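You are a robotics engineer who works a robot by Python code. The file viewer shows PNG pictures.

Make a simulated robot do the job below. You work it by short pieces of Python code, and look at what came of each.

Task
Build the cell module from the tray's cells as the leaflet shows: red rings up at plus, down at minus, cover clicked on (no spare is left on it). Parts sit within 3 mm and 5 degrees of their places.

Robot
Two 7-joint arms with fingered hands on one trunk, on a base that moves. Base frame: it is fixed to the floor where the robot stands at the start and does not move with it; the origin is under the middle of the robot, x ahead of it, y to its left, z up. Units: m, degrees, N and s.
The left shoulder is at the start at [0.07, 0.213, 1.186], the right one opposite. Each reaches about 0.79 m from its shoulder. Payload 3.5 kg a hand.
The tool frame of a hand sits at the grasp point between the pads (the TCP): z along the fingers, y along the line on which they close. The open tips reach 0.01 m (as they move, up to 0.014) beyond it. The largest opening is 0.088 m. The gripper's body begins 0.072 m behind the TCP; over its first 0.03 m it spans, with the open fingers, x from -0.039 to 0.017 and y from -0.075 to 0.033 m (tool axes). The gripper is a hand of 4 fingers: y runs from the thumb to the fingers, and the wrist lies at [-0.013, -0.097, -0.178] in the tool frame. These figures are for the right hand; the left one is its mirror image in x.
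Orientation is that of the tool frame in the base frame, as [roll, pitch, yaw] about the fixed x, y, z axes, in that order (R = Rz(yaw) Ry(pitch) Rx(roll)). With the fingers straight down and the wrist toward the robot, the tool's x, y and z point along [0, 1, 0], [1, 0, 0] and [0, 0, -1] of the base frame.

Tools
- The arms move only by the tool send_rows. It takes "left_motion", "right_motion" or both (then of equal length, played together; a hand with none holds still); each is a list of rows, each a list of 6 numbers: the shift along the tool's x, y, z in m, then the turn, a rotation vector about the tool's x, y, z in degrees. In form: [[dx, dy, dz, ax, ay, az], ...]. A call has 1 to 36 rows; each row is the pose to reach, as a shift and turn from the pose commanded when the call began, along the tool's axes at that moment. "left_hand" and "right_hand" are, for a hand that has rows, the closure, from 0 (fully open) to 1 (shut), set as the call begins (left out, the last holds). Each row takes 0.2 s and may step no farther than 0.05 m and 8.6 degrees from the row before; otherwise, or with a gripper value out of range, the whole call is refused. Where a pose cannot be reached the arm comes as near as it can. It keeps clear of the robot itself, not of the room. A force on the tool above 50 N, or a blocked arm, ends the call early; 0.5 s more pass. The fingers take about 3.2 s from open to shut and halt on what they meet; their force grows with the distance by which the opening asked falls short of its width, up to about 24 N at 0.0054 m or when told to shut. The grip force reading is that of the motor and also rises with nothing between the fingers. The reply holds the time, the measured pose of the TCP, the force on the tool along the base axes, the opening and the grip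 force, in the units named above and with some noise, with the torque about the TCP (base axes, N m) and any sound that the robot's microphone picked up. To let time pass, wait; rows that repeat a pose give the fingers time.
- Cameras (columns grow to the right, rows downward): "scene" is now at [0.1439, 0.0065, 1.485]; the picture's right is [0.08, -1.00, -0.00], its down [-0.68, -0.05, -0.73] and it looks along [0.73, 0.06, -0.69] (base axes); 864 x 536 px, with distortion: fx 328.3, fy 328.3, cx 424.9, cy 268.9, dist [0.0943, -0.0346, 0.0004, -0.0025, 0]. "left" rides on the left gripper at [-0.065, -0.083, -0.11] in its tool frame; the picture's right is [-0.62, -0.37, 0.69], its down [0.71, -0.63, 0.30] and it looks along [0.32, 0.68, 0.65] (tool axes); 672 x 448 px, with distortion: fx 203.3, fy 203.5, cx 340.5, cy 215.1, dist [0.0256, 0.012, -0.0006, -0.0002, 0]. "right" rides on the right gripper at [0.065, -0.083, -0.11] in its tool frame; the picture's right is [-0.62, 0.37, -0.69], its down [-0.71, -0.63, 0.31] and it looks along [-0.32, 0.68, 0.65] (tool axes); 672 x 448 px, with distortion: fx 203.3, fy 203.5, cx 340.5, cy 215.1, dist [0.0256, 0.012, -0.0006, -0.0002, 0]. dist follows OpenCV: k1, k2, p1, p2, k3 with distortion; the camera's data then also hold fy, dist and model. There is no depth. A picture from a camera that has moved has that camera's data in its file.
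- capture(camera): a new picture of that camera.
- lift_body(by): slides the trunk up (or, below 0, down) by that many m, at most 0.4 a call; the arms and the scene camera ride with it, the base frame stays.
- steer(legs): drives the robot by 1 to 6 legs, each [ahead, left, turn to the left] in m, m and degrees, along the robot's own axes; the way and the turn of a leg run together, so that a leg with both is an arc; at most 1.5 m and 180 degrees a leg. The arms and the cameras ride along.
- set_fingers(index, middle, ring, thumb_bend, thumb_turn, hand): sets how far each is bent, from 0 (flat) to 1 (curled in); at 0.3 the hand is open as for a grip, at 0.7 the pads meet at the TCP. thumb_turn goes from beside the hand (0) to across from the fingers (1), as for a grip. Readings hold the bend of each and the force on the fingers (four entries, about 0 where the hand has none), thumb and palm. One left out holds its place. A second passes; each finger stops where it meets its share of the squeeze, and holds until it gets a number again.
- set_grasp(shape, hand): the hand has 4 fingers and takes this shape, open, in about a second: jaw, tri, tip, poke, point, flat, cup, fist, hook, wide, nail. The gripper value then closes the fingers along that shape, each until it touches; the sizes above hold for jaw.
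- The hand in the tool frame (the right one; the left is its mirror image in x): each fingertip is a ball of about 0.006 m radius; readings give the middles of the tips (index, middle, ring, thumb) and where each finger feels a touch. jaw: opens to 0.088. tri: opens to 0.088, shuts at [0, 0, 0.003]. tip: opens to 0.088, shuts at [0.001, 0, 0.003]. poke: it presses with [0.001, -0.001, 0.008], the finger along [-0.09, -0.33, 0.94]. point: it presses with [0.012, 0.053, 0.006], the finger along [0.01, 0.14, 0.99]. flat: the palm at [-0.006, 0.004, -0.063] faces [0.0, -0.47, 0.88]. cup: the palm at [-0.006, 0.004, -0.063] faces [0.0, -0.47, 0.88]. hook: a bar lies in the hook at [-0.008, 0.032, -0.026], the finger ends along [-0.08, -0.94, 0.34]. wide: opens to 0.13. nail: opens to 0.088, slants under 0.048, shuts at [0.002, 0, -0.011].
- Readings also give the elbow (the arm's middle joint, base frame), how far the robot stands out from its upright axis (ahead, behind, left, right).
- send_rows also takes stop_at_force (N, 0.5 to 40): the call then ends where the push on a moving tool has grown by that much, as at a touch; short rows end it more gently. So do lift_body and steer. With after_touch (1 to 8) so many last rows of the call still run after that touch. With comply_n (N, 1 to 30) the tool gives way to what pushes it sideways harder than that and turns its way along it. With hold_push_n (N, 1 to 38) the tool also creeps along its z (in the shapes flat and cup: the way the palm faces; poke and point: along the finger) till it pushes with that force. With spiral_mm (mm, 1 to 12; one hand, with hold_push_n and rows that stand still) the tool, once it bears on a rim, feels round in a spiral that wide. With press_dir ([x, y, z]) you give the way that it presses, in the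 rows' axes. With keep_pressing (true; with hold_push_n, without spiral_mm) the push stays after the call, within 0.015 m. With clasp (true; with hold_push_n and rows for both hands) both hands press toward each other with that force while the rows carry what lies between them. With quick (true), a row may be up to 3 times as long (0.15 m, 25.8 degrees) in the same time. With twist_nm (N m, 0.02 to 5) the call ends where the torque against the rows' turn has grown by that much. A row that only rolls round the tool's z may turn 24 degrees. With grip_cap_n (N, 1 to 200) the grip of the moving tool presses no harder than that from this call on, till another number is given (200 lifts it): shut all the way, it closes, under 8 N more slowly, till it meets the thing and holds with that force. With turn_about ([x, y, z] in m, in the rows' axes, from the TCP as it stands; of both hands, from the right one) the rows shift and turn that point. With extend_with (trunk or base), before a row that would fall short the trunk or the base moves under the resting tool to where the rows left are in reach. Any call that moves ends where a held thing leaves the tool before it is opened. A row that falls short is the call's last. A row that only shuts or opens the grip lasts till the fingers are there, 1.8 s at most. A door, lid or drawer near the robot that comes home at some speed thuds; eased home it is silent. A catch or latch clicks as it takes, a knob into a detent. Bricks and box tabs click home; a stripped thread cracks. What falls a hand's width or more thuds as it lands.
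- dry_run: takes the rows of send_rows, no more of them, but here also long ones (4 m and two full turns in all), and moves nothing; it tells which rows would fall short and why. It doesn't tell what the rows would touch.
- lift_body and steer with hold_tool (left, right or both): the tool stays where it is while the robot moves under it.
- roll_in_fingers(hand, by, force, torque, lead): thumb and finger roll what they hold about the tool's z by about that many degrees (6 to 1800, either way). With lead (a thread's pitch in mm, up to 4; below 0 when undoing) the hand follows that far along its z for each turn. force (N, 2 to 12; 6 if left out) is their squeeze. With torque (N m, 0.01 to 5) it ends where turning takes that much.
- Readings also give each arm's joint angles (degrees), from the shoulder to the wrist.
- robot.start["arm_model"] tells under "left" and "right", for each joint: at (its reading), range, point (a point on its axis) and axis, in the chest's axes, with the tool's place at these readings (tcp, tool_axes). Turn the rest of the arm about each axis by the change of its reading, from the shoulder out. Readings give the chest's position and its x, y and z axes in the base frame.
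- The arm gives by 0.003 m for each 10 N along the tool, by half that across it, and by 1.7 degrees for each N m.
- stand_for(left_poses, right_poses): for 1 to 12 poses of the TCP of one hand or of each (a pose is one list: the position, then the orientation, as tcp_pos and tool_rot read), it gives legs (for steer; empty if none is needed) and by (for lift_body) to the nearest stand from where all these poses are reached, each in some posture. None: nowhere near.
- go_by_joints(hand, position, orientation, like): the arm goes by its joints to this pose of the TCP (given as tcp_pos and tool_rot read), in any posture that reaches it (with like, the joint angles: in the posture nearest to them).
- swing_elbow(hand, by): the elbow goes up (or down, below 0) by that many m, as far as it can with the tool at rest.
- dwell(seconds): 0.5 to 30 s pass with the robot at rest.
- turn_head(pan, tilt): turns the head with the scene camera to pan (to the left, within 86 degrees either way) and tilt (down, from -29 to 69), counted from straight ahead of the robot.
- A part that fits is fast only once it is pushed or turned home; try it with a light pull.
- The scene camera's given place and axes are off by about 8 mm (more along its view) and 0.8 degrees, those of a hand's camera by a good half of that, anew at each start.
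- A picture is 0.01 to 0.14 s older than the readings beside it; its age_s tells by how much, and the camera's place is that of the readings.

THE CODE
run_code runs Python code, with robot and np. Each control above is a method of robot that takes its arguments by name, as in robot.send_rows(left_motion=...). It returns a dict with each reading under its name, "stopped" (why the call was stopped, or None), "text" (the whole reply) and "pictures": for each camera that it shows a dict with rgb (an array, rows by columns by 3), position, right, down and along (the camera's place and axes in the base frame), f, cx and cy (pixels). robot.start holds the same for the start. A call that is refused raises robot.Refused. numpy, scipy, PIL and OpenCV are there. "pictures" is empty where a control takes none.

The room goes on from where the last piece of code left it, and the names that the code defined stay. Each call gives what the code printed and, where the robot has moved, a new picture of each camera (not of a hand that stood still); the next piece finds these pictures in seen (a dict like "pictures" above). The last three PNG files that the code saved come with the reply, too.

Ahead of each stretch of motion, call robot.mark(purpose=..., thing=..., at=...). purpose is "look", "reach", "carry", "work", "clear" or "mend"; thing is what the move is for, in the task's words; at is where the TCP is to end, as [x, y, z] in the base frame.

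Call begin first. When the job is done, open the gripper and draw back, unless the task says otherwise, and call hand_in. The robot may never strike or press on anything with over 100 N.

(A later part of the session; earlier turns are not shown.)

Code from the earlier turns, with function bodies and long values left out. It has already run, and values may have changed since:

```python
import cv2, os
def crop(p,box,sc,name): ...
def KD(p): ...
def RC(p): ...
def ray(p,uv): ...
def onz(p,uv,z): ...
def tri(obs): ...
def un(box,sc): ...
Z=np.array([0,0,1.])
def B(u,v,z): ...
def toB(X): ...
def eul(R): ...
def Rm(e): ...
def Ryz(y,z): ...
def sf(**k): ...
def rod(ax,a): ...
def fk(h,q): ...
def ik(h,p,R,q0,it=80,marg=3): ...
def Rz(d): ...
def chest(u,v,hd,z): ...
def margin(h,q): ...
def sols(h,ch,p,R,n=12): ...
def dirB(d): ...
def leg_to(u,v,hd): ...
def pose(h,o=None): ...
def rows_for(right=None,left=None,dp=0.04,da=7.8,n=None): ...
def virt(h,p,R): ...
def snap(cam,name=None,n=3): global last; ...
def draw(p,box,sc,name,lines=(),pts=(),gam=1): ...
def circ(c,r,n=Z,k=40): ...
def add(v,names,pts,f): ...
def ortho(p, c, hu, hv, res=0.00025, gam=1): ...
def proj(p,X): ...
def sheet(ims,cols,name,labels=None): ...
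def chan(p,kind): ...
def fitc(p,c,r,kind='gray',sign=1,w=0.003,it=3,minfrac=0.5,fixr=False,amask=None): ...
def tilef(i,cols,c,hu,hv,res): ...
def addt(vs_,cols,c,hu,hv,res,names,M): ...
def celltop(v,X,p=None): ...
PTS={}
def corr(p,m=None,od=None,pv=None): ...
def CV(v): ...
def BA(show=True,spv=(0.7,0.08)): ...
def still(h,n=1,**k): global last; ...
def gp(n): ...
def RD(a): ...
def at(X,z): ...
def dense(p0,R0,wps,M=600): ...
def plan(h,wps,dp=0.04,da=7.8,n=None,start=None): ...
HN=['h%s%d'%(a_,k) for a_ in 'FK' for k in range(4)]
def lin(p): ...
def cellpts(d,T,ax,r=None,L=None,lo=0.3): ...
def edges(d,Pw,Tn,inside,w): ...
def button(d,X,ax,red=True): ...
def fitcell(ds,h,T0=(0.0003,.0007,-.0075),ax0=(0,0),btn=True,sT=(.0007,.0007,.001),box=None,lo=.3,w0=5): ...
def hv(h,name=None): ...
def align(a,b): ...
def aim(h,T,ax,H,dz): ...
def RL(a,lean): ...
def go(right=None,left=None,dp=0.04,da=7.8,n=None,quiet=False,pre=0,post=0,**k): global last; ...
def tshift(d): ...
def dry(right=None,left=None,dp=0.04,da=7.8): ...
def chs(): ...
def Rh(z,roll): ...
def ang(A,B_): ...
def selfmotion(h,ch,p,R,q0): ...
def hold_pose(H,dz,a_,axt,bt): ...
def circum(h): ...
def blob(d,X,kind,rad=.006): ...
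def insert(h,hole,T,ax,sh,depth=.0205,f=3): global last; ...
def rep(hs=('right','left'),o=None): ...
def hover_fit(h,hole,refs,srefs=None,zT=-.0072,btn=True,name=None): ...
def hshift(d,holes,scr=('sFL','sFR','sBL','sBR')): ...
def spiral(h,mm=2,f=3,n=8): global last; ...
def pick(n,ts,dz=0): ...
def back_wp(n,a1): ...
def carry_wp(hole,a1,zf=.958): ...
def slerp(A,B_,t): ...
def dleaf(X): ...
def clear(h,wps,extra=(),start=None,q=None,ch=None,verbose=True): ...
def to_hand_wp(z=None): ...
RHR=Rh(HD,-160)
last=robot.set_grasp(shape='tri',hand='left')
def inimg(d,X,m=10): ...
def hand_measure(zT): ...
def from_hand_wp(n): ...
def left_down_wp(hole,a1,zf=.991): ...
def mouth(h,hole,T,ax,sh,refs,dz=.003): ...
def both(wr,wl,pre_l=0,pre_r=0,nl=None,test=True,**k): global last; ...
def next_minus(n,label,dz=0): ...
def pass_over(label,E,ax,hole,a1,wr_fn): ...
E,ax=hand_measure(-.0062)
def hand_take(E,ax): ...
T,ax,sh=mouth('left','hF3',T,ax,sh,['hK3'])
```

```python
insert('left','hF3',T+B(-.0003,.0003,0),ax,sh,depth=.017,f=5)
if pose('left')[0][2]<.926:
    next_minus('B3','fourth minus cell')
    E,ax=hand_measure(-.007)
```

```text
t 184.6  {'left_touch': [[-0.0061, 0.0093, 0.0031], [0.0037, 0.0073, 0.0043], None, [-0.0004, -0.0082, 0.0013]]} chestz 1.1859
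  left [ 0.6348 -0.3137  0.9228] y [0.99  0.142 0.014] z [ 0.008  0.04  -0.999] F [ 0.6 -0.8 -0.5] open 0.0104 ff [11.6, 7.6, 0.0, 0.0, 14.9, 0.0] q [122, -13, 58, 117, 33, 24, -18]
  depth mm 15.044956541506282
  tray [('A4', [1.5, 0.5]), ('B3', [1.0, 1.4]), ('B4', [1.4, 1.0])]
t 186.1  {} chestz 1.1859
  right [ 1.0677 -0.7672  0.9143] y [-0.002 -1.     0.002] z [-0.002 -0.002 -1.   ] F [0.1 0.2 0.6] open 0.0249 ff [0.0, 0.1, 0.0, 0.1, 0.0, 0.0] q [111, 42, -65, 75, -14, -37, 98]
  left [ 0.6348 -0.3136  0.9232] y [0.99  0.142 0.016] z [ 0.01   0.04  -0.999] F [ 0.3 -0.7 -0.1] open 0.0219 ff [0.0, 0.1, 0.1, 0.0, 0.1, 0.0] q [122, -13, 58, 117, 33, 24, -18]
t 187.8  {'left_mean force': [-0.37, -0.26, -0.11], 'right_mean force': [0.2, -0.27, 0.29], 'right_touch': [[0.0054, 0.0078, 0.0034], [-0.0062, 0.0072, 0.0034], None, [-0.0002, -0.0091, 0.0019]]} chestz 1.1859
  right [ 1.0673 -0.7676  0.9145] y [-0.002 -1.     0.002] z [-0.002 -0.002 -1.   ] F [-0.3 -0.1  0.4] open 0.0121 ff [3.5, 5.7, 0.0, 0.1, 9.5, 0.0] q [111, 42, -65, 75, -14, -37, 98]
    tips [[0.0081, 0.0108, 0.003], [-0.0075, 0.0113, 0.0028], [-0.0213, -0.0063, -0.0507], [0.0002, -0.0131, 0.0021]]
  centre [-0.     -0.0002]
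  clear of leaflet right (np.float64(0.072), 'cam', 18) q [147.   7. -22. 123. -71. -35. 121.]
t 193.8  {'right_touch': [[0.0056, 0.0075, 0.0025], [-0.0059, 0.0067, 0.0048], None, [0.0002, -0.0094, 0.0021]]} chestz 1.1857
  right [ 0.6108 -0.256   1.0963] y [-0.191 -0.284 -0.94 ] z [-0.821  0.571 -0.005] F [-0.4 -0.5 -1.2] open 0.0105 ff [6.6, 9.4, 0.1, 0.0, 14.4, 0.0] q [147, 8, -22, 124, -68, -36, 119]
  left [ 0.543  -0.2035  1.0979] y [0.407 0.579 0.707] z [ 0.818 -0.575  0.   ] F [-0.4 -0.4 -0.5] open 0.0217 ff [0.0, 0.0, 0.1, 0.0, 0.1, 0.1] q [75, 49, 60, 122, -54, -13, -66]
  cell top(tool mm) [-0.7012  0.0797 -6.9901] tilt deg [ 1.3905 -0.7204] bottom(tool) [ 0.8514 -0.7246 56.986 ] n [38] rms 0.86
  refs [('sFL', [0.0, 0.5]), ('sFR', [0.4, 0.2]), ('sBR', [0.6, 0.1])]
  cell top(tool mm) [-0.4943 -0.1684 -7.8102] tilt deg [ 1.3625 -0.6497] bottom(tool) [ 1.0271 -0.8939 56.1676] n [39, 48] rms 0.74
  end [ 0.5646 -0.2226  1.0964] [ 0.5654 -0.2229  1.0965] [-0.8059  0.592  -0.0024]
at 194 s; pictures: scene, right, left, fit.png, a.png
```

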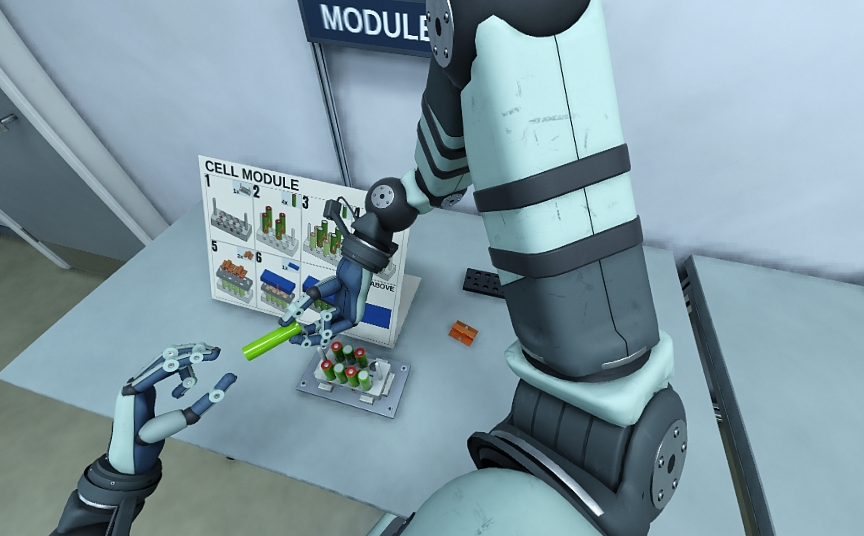

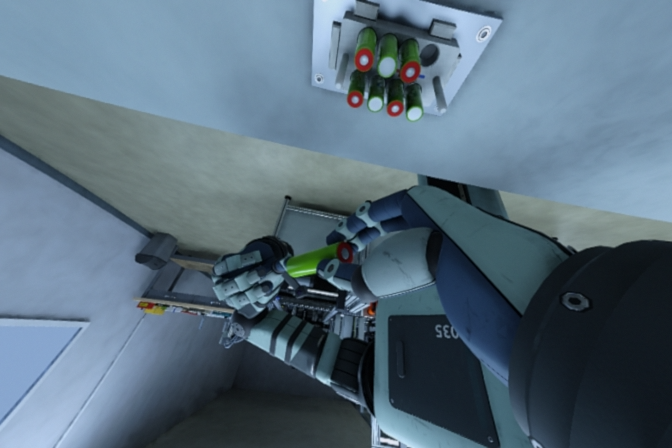

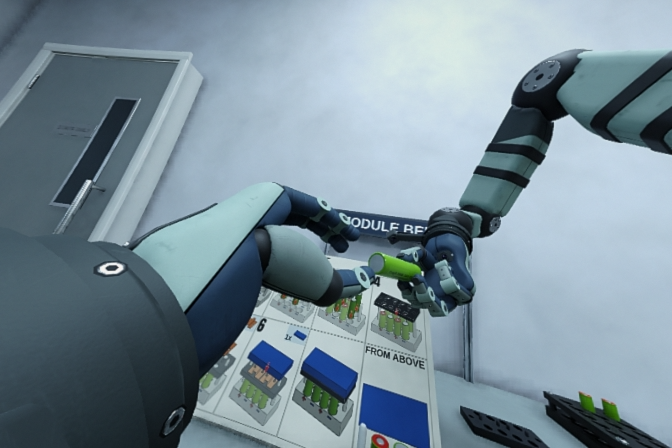

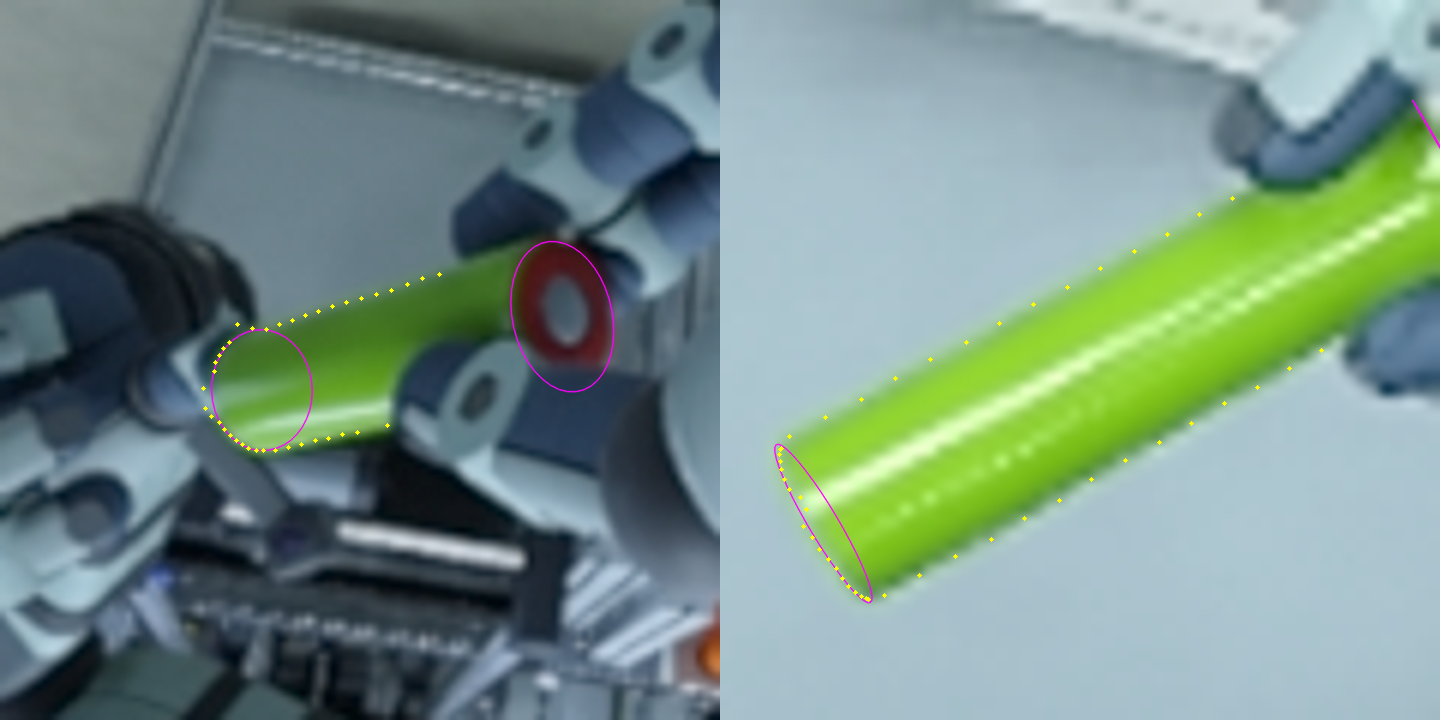

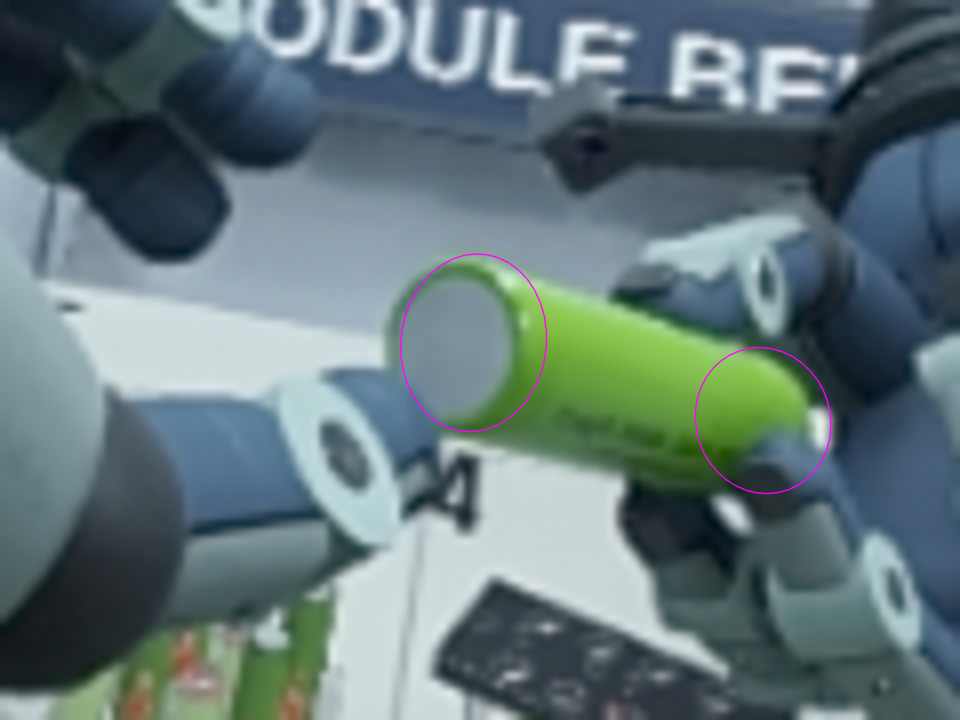

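```python
TPC=(PTS['tpL']+PTS['tpR'])/2
def to_plate_wp():
    p,R=pose('right');Rf=RD(1.2)
    return [(p-.03*R[:,2],R,.025),(B(.76,-.50,1.06),slerp(Rf,RHR,.4)),(at(TPC,.95)+B(-.015,0,0),Rf),(at(TPC,.90),Rf,.025)]
def pass_over(label,E,ax,hole,a1,wr_fn,**k):
    robot.mark(purpose="reach",thing=label,at=list(E-.0068*ax))
    hand_take(E,ax)
    wr=wr_fn();wl=left_down_wp(hole,a1);assert clear('right',wr)>.03 and dry(right=wr,left=wl)
    robot.mark(purpose="carry",thing=label,at=list(at(PTS[hole],.922)))
    still('right',1,right_hand=0.745)
    go(right=wr,left=wl,**k)
if dry(right=to_plate_wp()) and clear('right',to_plate_wp())>.03:
    pass_over('fourth minus cell',E+.0004*Z,ax,'hK3',-16,to_plate_wp,right_hand=0.14)
    T,ax,sh=hover_fit('left','hK3',['hK3'],zT=-.007,btn=False,name='l19')
```

```text
[20] ['every row is in reach']
  clear of leaflet right (np.float64(0.064), 'cam', 2) q [ 81. -11. -88. 125. -66.  38.  47.]
t 195.3  {'right_touch': [[0.0048, 0.0072, 0.0028], [-0.0061, 0.0075, 0.005], None, [-0.0005, -0.0082, 0.0017]]} chestz 1.1857
  left [ 0.5709 -0.2275  1.0947] y [0.42  0.569 0.707] z [ 0.805 -0.593  0.   ] F [-0.   0.3  0.8] open 0.0239 ff [0.0, 0.0, 0.0, 0.0, 0.1, 0.1] q [73, 42, 61, 121, -54, -9, -68]
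t 197.5  {'left_mean force': [0.23, 0.38, 0.85], 'left_touch': [[-0.006, 0.0079, 0.0041], [0.0058, 0.0072, 0.0035], None, [0.0014, -0.0077, 0.0016]], 'right_mean force': [-0.18, -0.35, -1.29], 'right_touch': [[0.005, 0.0075, 0.0035], [-0.0063, 0.008, 0.0052], None, [-0.001, -0.0092, 0.0022]]} chestz 1.1855
  left [ 0.5696 -0.2271  1.0958] y [0.417 0.571 0.707] z [ 0.805 -0.593  0.004] F [1.1 0.3 1. ] open 0.0097 ff [7.9, 6.0, 0.0, 0.0, 11.6, 0.0] q [72, 43, 62, 121, -53, -10, -69]
    tips [[-0.0084, 0.0111, 0.0042], [0.0081, 0.0107, 0.0033], [0.0214, -0.0033, -0.0538], [0.0001, -0.0121, 0.0024]]
  centre [-0.0004  0.0005]
  clear of leaflet right (np.float64(0.065), 'cam', 2) q [ 81. -11. -88. 125. -65.  38.  47.]
[20, 20] ['every row is in reach']
t 199.7  {'left_mean force': [0.25, 0.09, 0.5], 'left_touch': [[-0.0058, 0.0076, 0.0036], [0.0037, 0.0083, 0.004], None, [0.0005, -0.0077, 0.0027]], 'right_mean force': [-0.3, -0.16, -0.56]} chestz 1.1854
  right [ 0.6097 -0.2559  1.0966] y [-0.19  -0.282 -0.94 ] z [-0.822  0.569 -0.005] F [ 0.4 -0.2  0.1] open 0.0225 ff [0.0, 0.0, 0.1, 0.0, 0.0, 0.1] q [148, 8, -22, 124, -68, -36, 119]
    tips [[0.0072, 0.0172, 0.003], [-0.007, 0.0177, 0.0046], [-0.021, -0.0063, -0.0473], [-0.0013, -0.0175, 0.0019]]
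t 204.8  {'left_touch': [[-0.0053, 0.0078, 0.0038], [0.0051, 0.007, 0.0037], None, [0.0007, -0.009, 0.0019]]} chestz 1.1859
  right [ 0.9474 -0.495   0.9008] y [ 1.     0.021 -0.003] z [-0.004  0.003 -1.   ] F [ 0.8 -0.5  0.1] open 0.0762 ff [0.1, 0.1, 0.1, 0.1, 0.0, 0.0] q [114, 1, -57, 127, -30, 31, 34]
  left [ 0.6726 -0.3155  0.9912] y [ 0.961 -0.277  0.003] z [ 0.005  0.004 -1.   ] F [ 0.9 -0.5  0.8] open 0.0105 ff [8.1, 6.8, 0.0, 0.0, 10.7, 0.0] q [126, -6, 61, 106, 19, -2, -48]
  refs [('hK3', [0.5, 1.1]), ('sFR', [-0.0, 1.8]), ('sBR', [0.4, 1.7])]
  cell top(tool mm) [-0.2141 -0.5651 -7.0167] tilt deg [ 2.0977 -0.6043] bottom(tool) [ 2.1274 -1.2396 56.9369] n [38] rms 0.81
  end - hole [-0.3635  1.1424 53.0127] [ 0.0048  0.0421 -0.9991]
at 205 s; pictures: scene, right, left, fit.png
```

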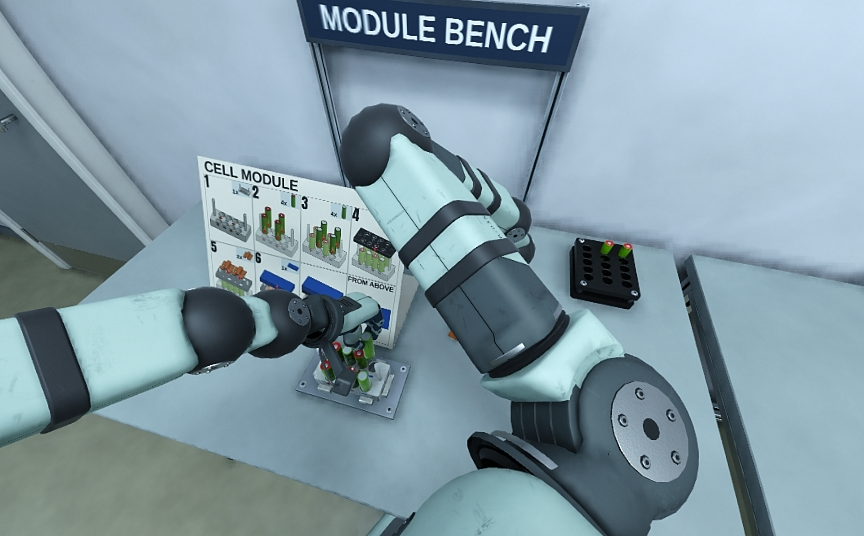

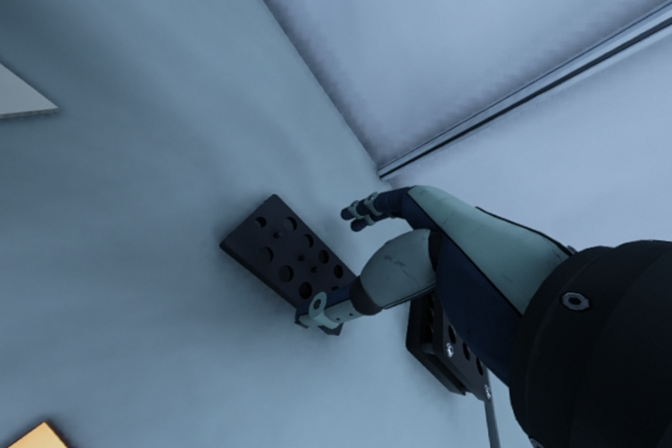

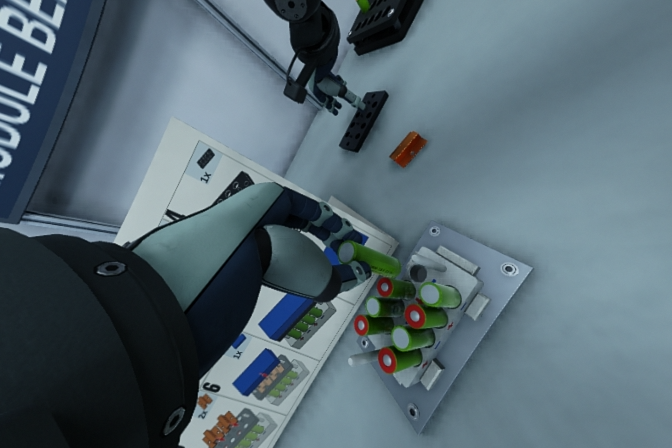

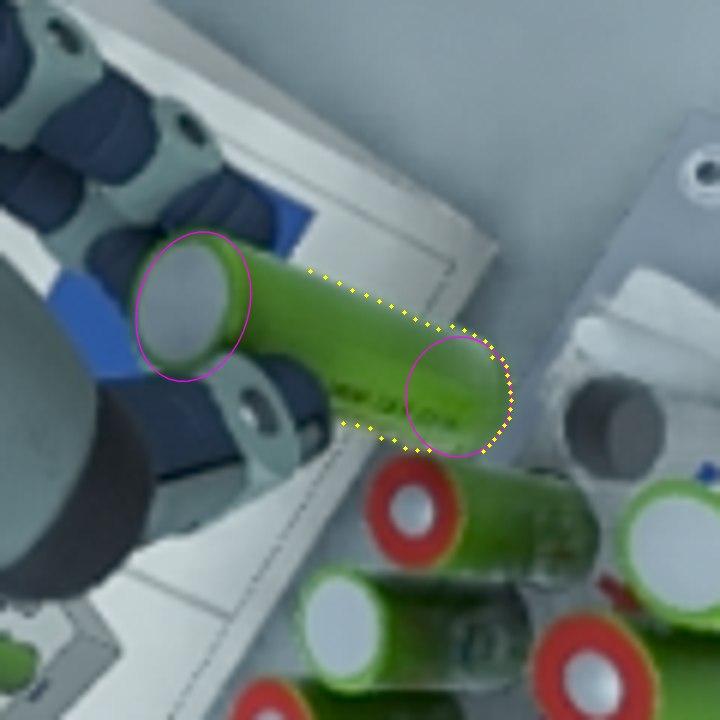

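```python
sh=B(.0004,.0013,0)
T,ax,sh=mouth('left','hK3',T,ax,sh,[])
```

```text
t 206.2  {'left_touch': [[-0.0048, 0.0082, 0.0038], [0.0047, 0.0072, 0.0039], None, [0.0014, -0.0086, 0.002]]} chestz 1.1859
  left [ 0.6732 -0.316   0.9425] y [ 0.96  -0.279  0.01 ] z [-0.001 -0.04  -0.999] F [-0.8 -0.3  0.9] open 0.0105 ff [8.1, 6.9, 0.1, 0.1, 10.7, 0.1] q [118, -8, 56, 103, 16, 2, -51]
  refs [('sFL', [-0.7, 2.6]), ('sFR', [0.0, 0.4]), ('sBL', [0.8, 2.5]), ('sBR', [0.7, 0.3])]
  end - hole [-0.0662 -1.4527  4.2552] [-0.0006 -0.0017 -1.    ]
at 206 s; pictures: scene, left, fit.png
```

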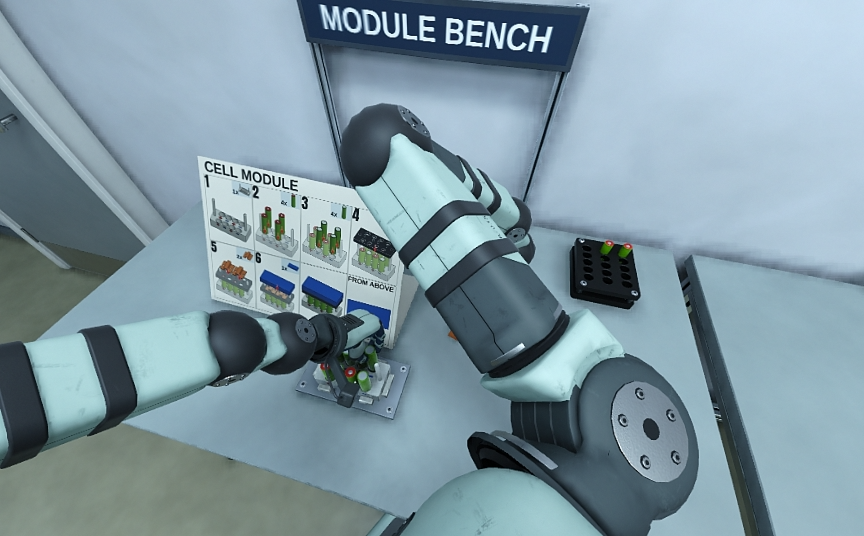

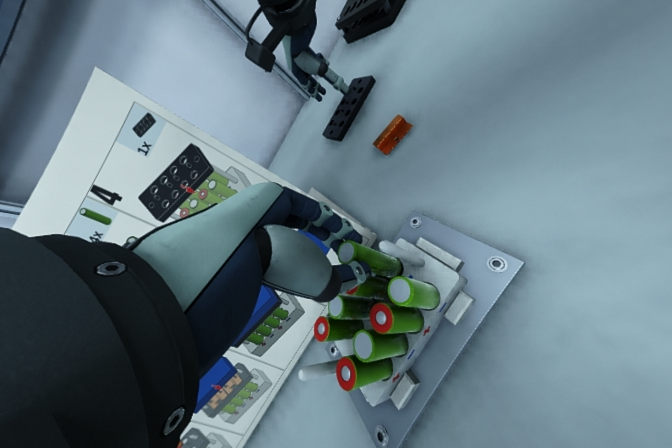

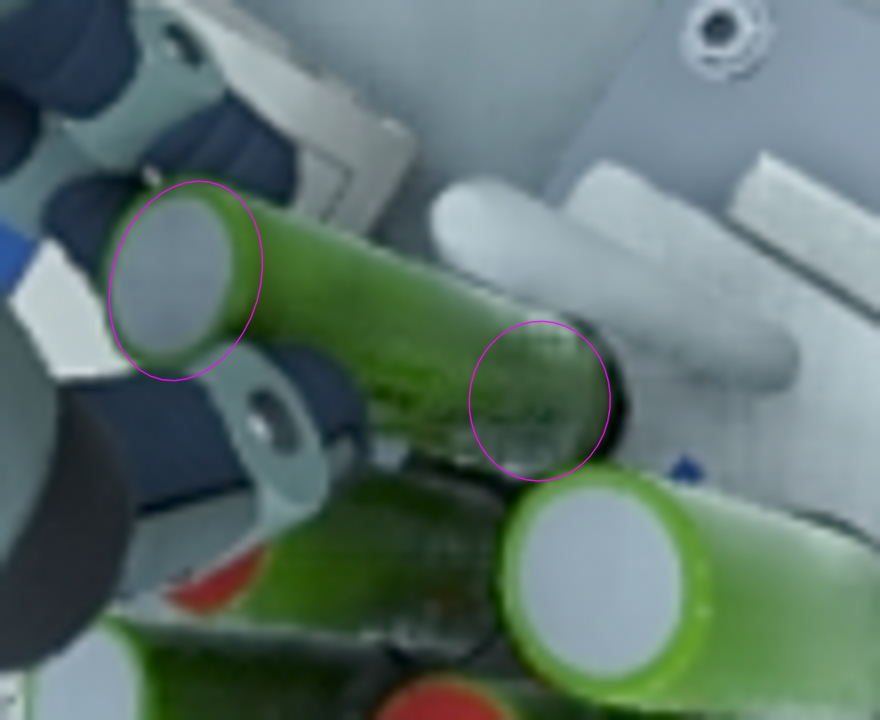

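```python
insert('left','hK3',T,ax,B(.0004,.0004,0),depth=.015,f=5)
d=hv('right','r19')
sheet([ortho(d,TPC,.05,.085,.00015,.5)[0]],1,'a.png')
draw(d,(210,180,380,345),7,'b.png',gam=.5)
```

```text
t 207.7  {'left_touch': [[-0.0059, 0.0082, 0.0043], [0.0049, 0.007, 0.0044], None, [0.0012, -0.009, 0.0023]]} chestz 1.1855
  left [ 0.6731 -0.3152  0.9218] y [ 0.96  -0.279  0.01 ] z [-0.001 -0.04  -0.999] F [ 0.1 -0.9 -0.5] open 0.0105 ff [8.0, 7.0, 0.0, 0.0, 10.7, 0.0] q [115, -9, 55, 103, 15, 4, -53]
  depth mm 16.44476234146652
at 208 s; pictures: scene, left, a.png, b.png
```

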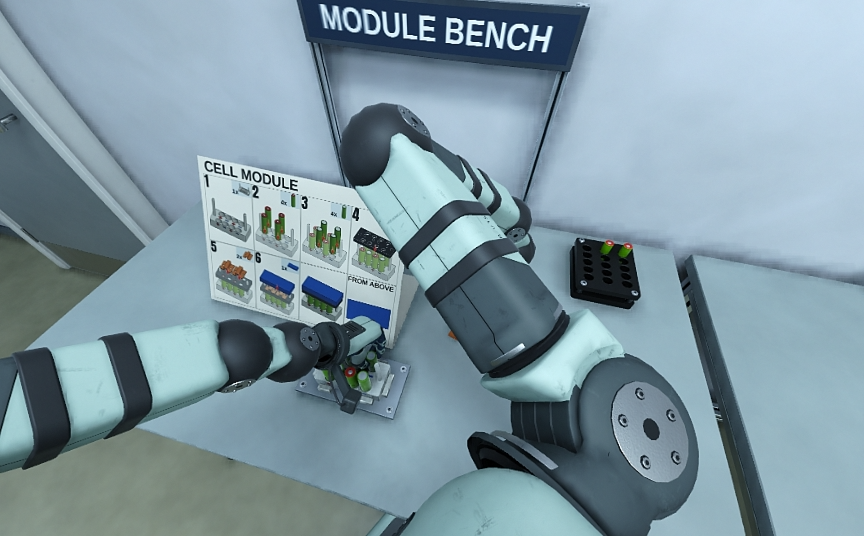

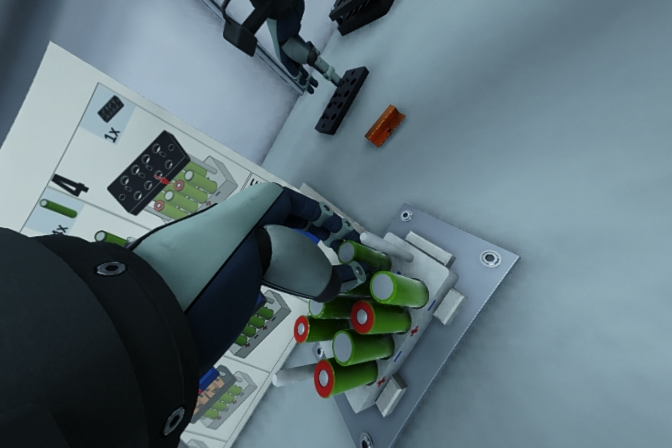

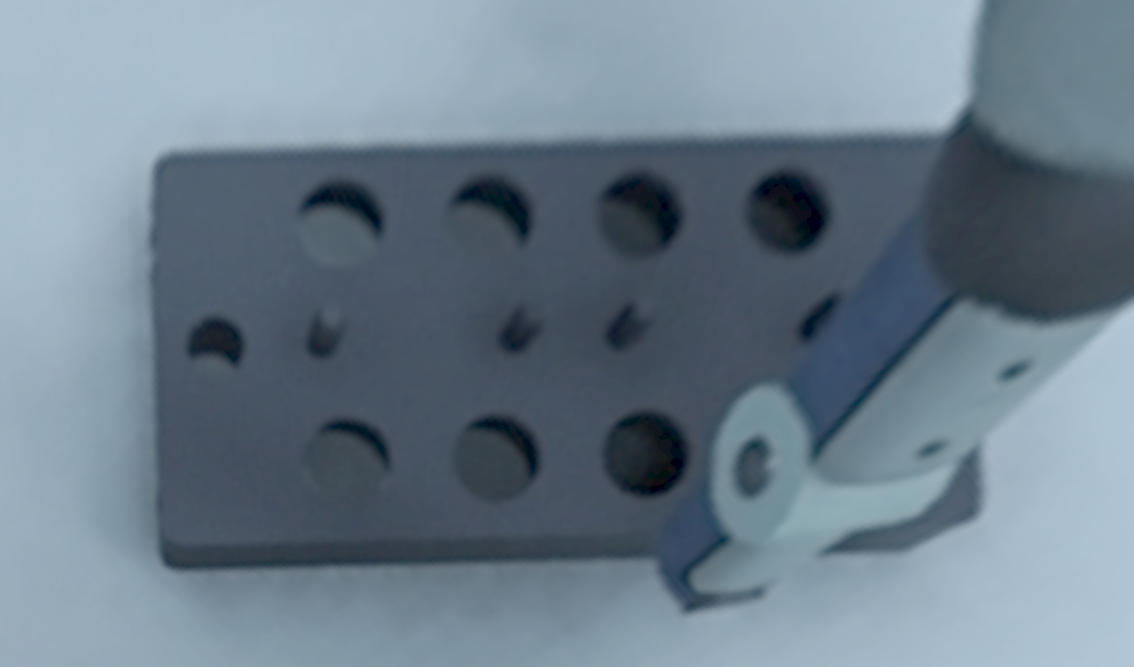

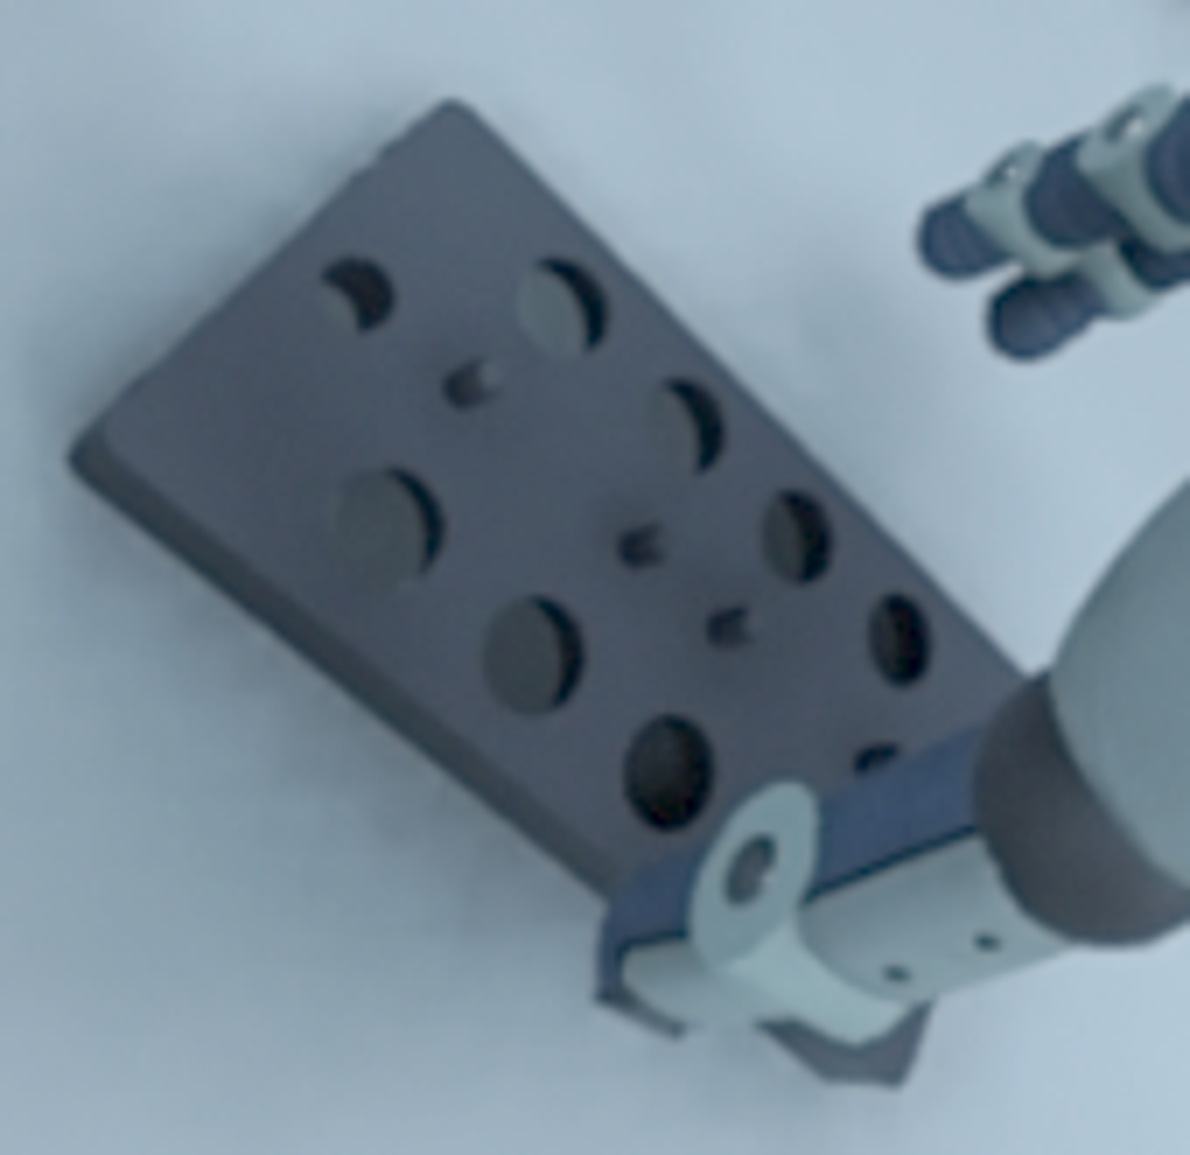

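```python
LV=B(.60,-.10,.94);RLV=RD(-45)
robot.mark(purpose="clear",thing="fourth minus cell",at=list(LV))
still('left',1,left_hand=0.76)
p,R=pose('left');G=TPC+B(-.0004,-.0002,0);RP=RD(1.3)
both([(at(G,.868),RP,.008)],[(at(p,.962),R,.02),(B(.63,-.20,.985),RD(-32)),(LV,RLV)],pre_r=5)
robot.mark(purpose="reach",thing="top plate",at=list(at(G,.861)))
go(right=[(at(G,.858),RP,.003)],stop_at_force=2.5);print(last['right_fingertips'])
ds=corr(snap('scene','s20'));dl=hv('left','l20')
HC=np.mean([PTS[n] for n in HN],0)
ims=[]
for dd in (ds,dl):
    im,G_=ortho(dd,at(HC,.9255),.04,.075,.00015);im=im.copy()
    for n in HN:
        b=toB(PTS[n]-HC);cv2.circle(im,(int((.075-b[1])/.00015),int((.04-b[0])/.00015)),60,(255,0,255),1)
    ims.append(im)
sheet(ims,1,'a.png')
```

```text
t 209.2  {'left_mean force': [0.15, 0.12, -0.2], 'right_mean force': [0.1, 0.24, -0.13]} chestz 1.1855
  left [ 0.6732 -0.3154  0.9222] y [ 0.96  -0.279  0.01 ] z [-0.001 -0.04  -0.999] F [-0.5  0.5 -0.8] open 0.0222 ff [0.0, 0.0, 0.0, 0.0, 0.1, 0.0] q [115, -9, 55, 103, 15, 4, -53]
    tips [[-0.0079, 0.0167, 0.0029], [0.0067, 0.0158, 0.003], [0.0208, -0.0053, -0.0494], [0.0002, -0.0177, 0.0019]]
t 211.9  {} chestz 1.1861
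  right [ 0.9451 -0.4939  0.8684] y [1.    0.021 0.003] z [ 0.004 -0.003 -1.   ] F [ 1.  -0.3 -0.4] open 0.0762 ff [0.1, 0.0, 0.0, 0.0, 0.1, 0.0] q [108, 2, -52, 125, -26, 36, 39]
  left [ 0.5972 -0.0989  0.9397] y [ 0.707 -0.707 -0.005] z [-0.006  0.001 -1.   ] F [-0.6 -0.6  0.1] open 0.0222 ff [0.0, 0.0, 0.0, 0.0, 0.1, 0.0] q [112, 8, 38, 76, 2, -46, -97]
t 213.5 STOPPED stopped in row 5 (right hand): the force on the tool changed by as much as was asked; the  {'right_touch': [None, [-0.0101, 0.0461, 0.0103], None, None]} chestz 1.1861
  right [ 0.9468 -0.4939  0.8601] y [1.    0.021 0.003] z [ 0.004 -0.003 -1.   ] F [-0.4  0.1  0.7] open 0.0762 ff [0.1, 0.7, 0.0, 0.1, 0.0, 0.1] q [107, 2, -52, 124, -25, 36, 40]
[[0.0086, 0.0443, 0.0042], [-0.0071, 0.043, 0.004], [-0.021, -0.0063, -0.0473], [0.0003, -0.0454, 0.0024]]
at 214 s; pictures: scene, right, left, a.png
```

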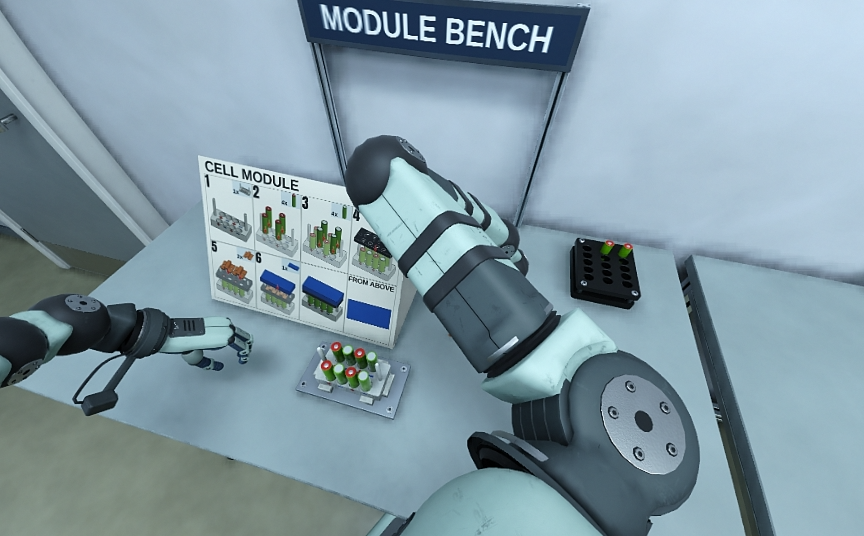

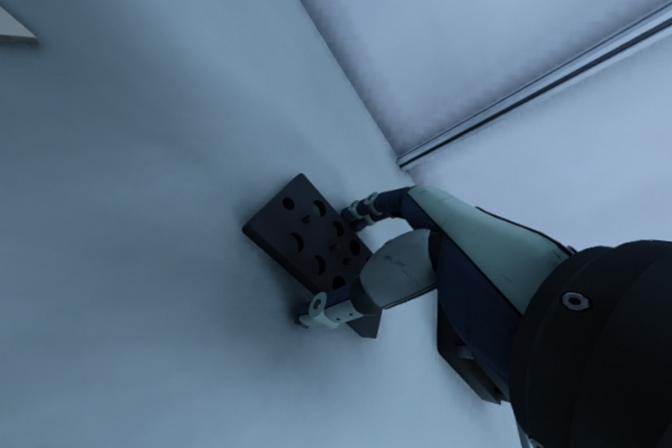

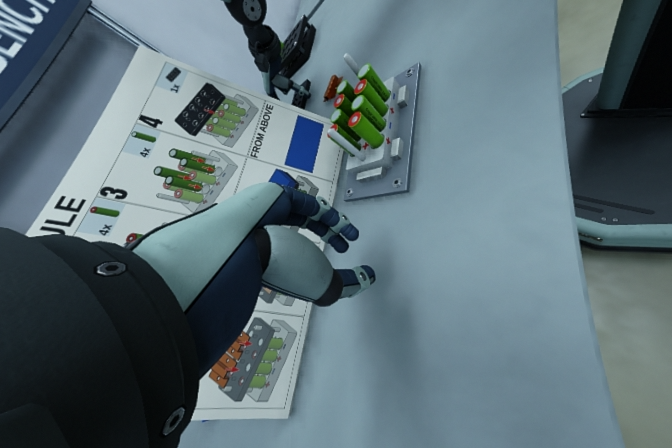

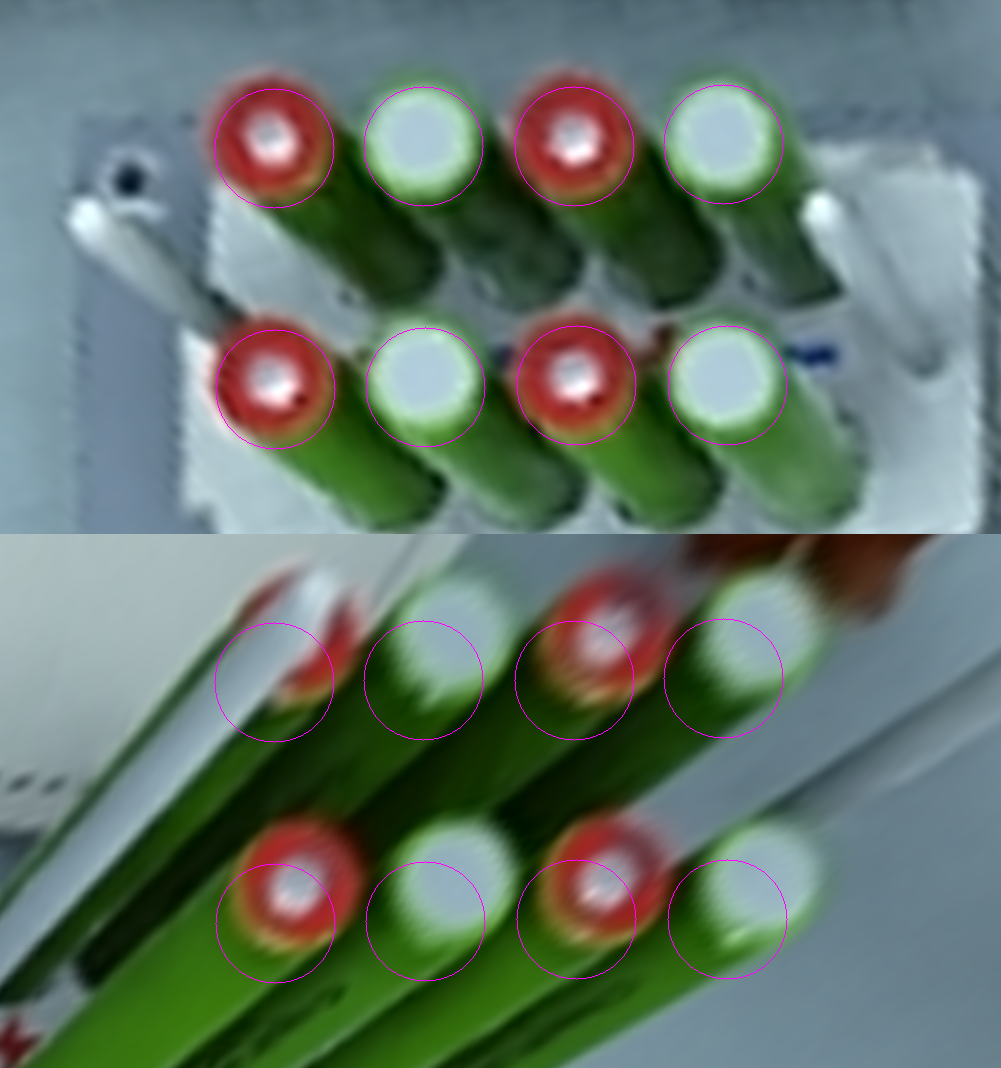

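```python
still('right',1,right_hand=1.0,grip_cap_n=22)
robot.mark(purpose="carry",thing="top plate",at=list(at(HC,.93)))
p,R=pose('right')
go(right=[(at(p,.89),R,.012)]);print(last['right_fingertips'])
d=hv('right','r21');p,R=pose('right')
sheet([ortho(d,p+.0026*Z,.05,.085,.00015,.5)[0]],1,'a.png')
```

```text
t 215.4  {'left_mean force': [-0.01, 0.05, -0.11], 'right_mean force': [0.06, -0.24, 0.25], 'right_touch': [[0.0081, 0.0313, 0.0026], [-0.0076, 0.031, 0.0028], None, [0.0001, -0.0292, 0.0024]]} chestz 1.1861
  right [ 0.9463 -0.4938  0.86  ] y [1.    0.021 0.003] z [ 0.004 -0.003 -1.   ] F [-0.6  0.3  0.1] open 0.0499 ff [9.8, 11.5, 0.0, 0.0, 21.0, 0.1] q [107, 2, -51, 124, -25, 36, 40]
    tips [[0.0082, 0.0338, 0.0044], [-0.0069, 0.0333, 0.0032], [-0.0214, -0.0055, -0.0504], [0.0005, -0.0316, 0.0034]]
t 216.7  {'right_touch': [[0.0079, 0.0304, 0.003], [-0.0088, 0.0306, 0.0029], None, [0.0001, -0.0288, 0.002]]} chestz 1.1861
  right [ 0.9465 -0.4945  0.8909] y [1.    0.021 0.002] z [ 0.002 -0.003 -1.   ] F [-0.1 -0.2 -0.4] open 0.0494 ff [9.7, 11.3, 0.0, 0.0, 21.0, 0.0] q [113, 2, -55, 127, -28, 33, 35]
[[0.0082, 0.0338, 0.0044], [-0.0069, 0.0333, 0.0032], [-0.0215, -0.0043, -0.0549], [0.0005, -0.0316, 0.0034]]
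at 217 s; pictures: scene, right, a.png
```

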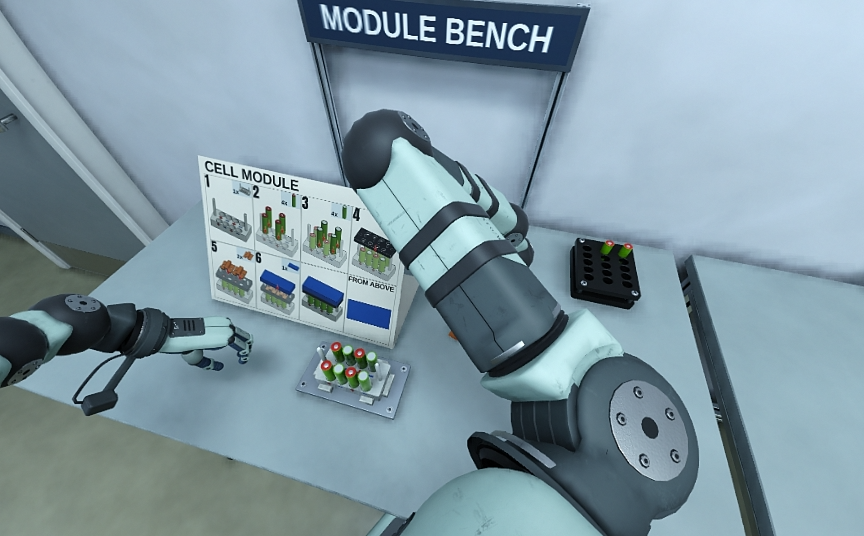

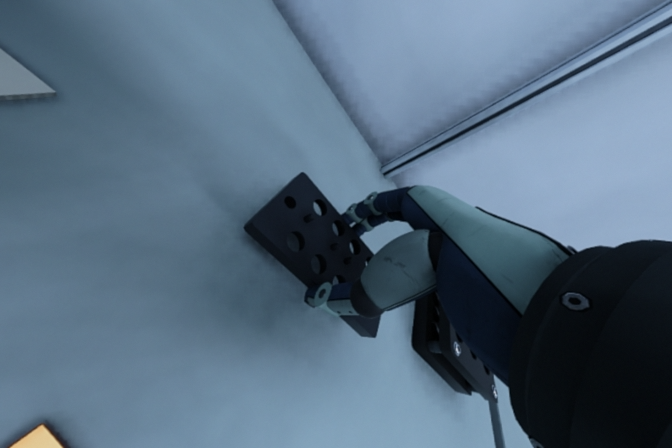

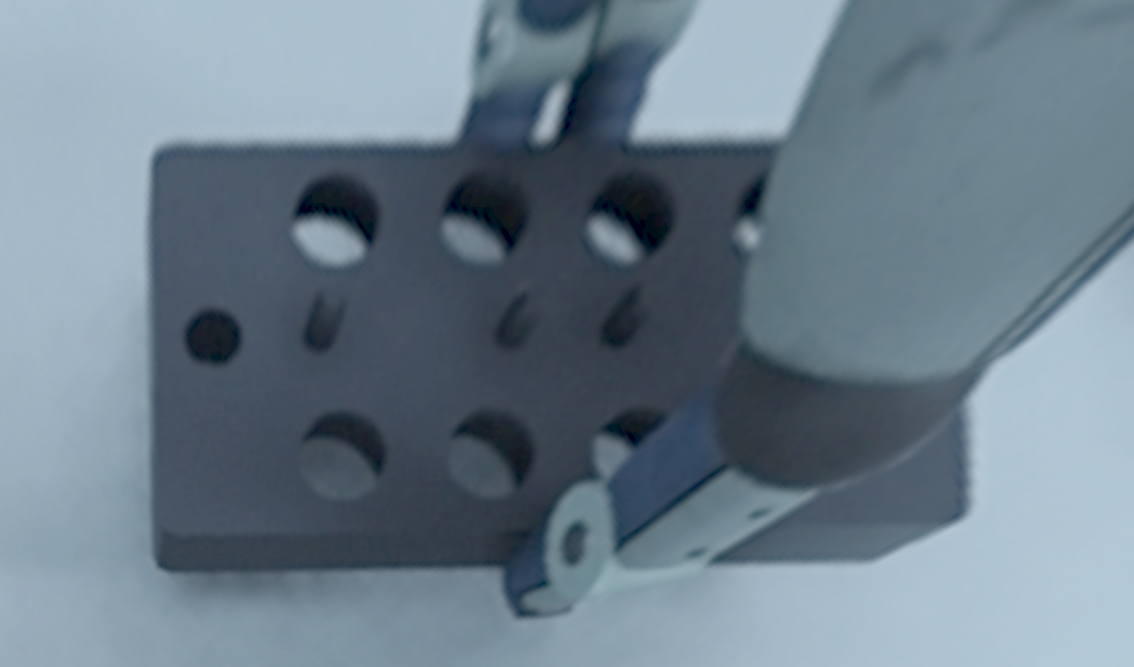

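```python
EXP=[((sx*.055,sy*.022,.004),.012) for sx in (1,-1) for sy in (1,-1)]
HC=(PTS['postL']+PTS['postR'])/2*.5+np.mean([PTS[n] for n in HN],0)*.5;print(toB(HC))
cands=[[(B(.87,-.48,.97),RD(-25)),(B(.73,-.38,1.0),RD(-35)),(at(HC,.985)+B(.008,-.008,0),RD(-3)),(at(HC,.967),RD(.8),.015)],
[(B(.88,-.48,.95),RD(-12)),(B(.73,-.36,1.0),RD(-22)),(at(HC,.985)+B(.008,-.008,0),RD(-3)),(at(HC,.967),RD(.8),.015)],
[(B(.86,-.48,.95),RD(-35)),(B(.73,-.40,1.0),RD(-45)),(at(HC,.985)+B(.008,-.008,0),RD(-3)),(at(HC,.967),RD(.8),.015)]]
for w in cands: dry(right=w);clear('right',w,EXP)
```

```text
[ 0.6538 -0.2824  0.913 ]
[16] ['right hand would fall short: row 6 (row 6: joint 4 at its end (1 is at the shoulder); short by 0.01 m and 1.0 degrees; another posture of the arm reaches the last pose; with extend_with the robot looks for a place from which the rows are in reach)']
  clear of leaflet right (np.float64(0.018), 'hand5', 8) q [133.  -3.  52. 130.  73. -12.  85.]
[13] ["right hand would fall short: row 4, 5, 6, 7, 8, 9, 10, 11, 12, 13 (row 4: the arm would meet the robot's body; short by 0.028 m and 2.0 degrees; another posture of the arm reaches the last pose; with extend_with the robot looks for a place from which the rows are in reach)"]
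  clear of leaflet right (np.float64(0.001), 'hand5', 6) q [132.  -2.  52. 130.  74. -12.  85.]
[18] ['every row is in reach']
  clear of leaflet right (np.float64(0.019), 'cam', 5) q [133.  -3.  52. 130.  73. -12.  85.]
at 217 s; pictures: scene
```

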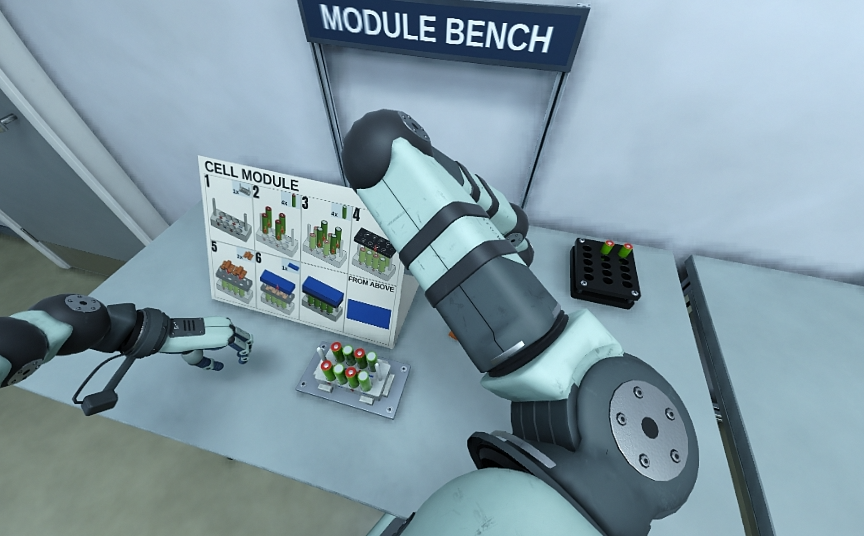

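```python
for w in [[(B(.86,-.50,1.0),RD(-38)),(B(.725,-.405,1.02),RD(-45)),(at(HC,.987)+B(.008,-.008,0),RD(-3)),(at(HC,.967),RD(.8),.015)],
          [(B(.86,-.505,.98),RD(-45)),(B(.725,-.405,1.02),RD(-48)),(at(HC,.987)+B(.008,-.008,0),RD(-3)),(at(HC,.967),RD(.8),.015)]]:
    if dry(right=w) and clear('right',w,EXP)>.028:
        go(right=w);break
d=hv('right','r22');dl=hv('left','l22');ds=corr(snap('scene','s22'))
draw(d,(200,150,400,350),6,'a.png',gam=.6);draw(dl,(290,20,430,210),6,'b.png',gam=.6)
```

```text
[18] ['right hand would fall short: row 7, 8, 9 (row 7: joint 4 at its end (1 is at the shoulder); short by 0.029 m and 2.0 degrees; another posture of the arm reaches the last pose; with extend_with the robot looks for a place from which the rows are in reach)']
[20] ['every row is in reach']
  clear of leaflet right (np.float64(0.038), 'cam', 5) q [135.  -5.  49. 130.  69. -13.  86.]
t 219.6  {'right_touch': [[0.0077, 0.0308, 0.0028], [-0.0084, 0.0318, 0.0029], None, [-0.0001, -0.0287, 0.0024]], 'right hand out of reach, approached as far as the arm can': 'row 9 (row 9: joint 4 at its end (1 is at the shoulder); short by 0.02 m and 0.0 degrees)'} chestz 1.1865
  right [ 0.8069 -0.477   1.0011] y [ 0.682 -0.731 -0.005] z [-0.006  0.001 -1.   ] F [-0.  -0.7 -0.6] open 0.0494 ff [9.7, 11.3, 0.0, 0.0, 21.0, 0.1] q [155, -10, -12, 144, 24, -18, 93]
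at 220 s; pictures: scene, right, a.png, b.png
```

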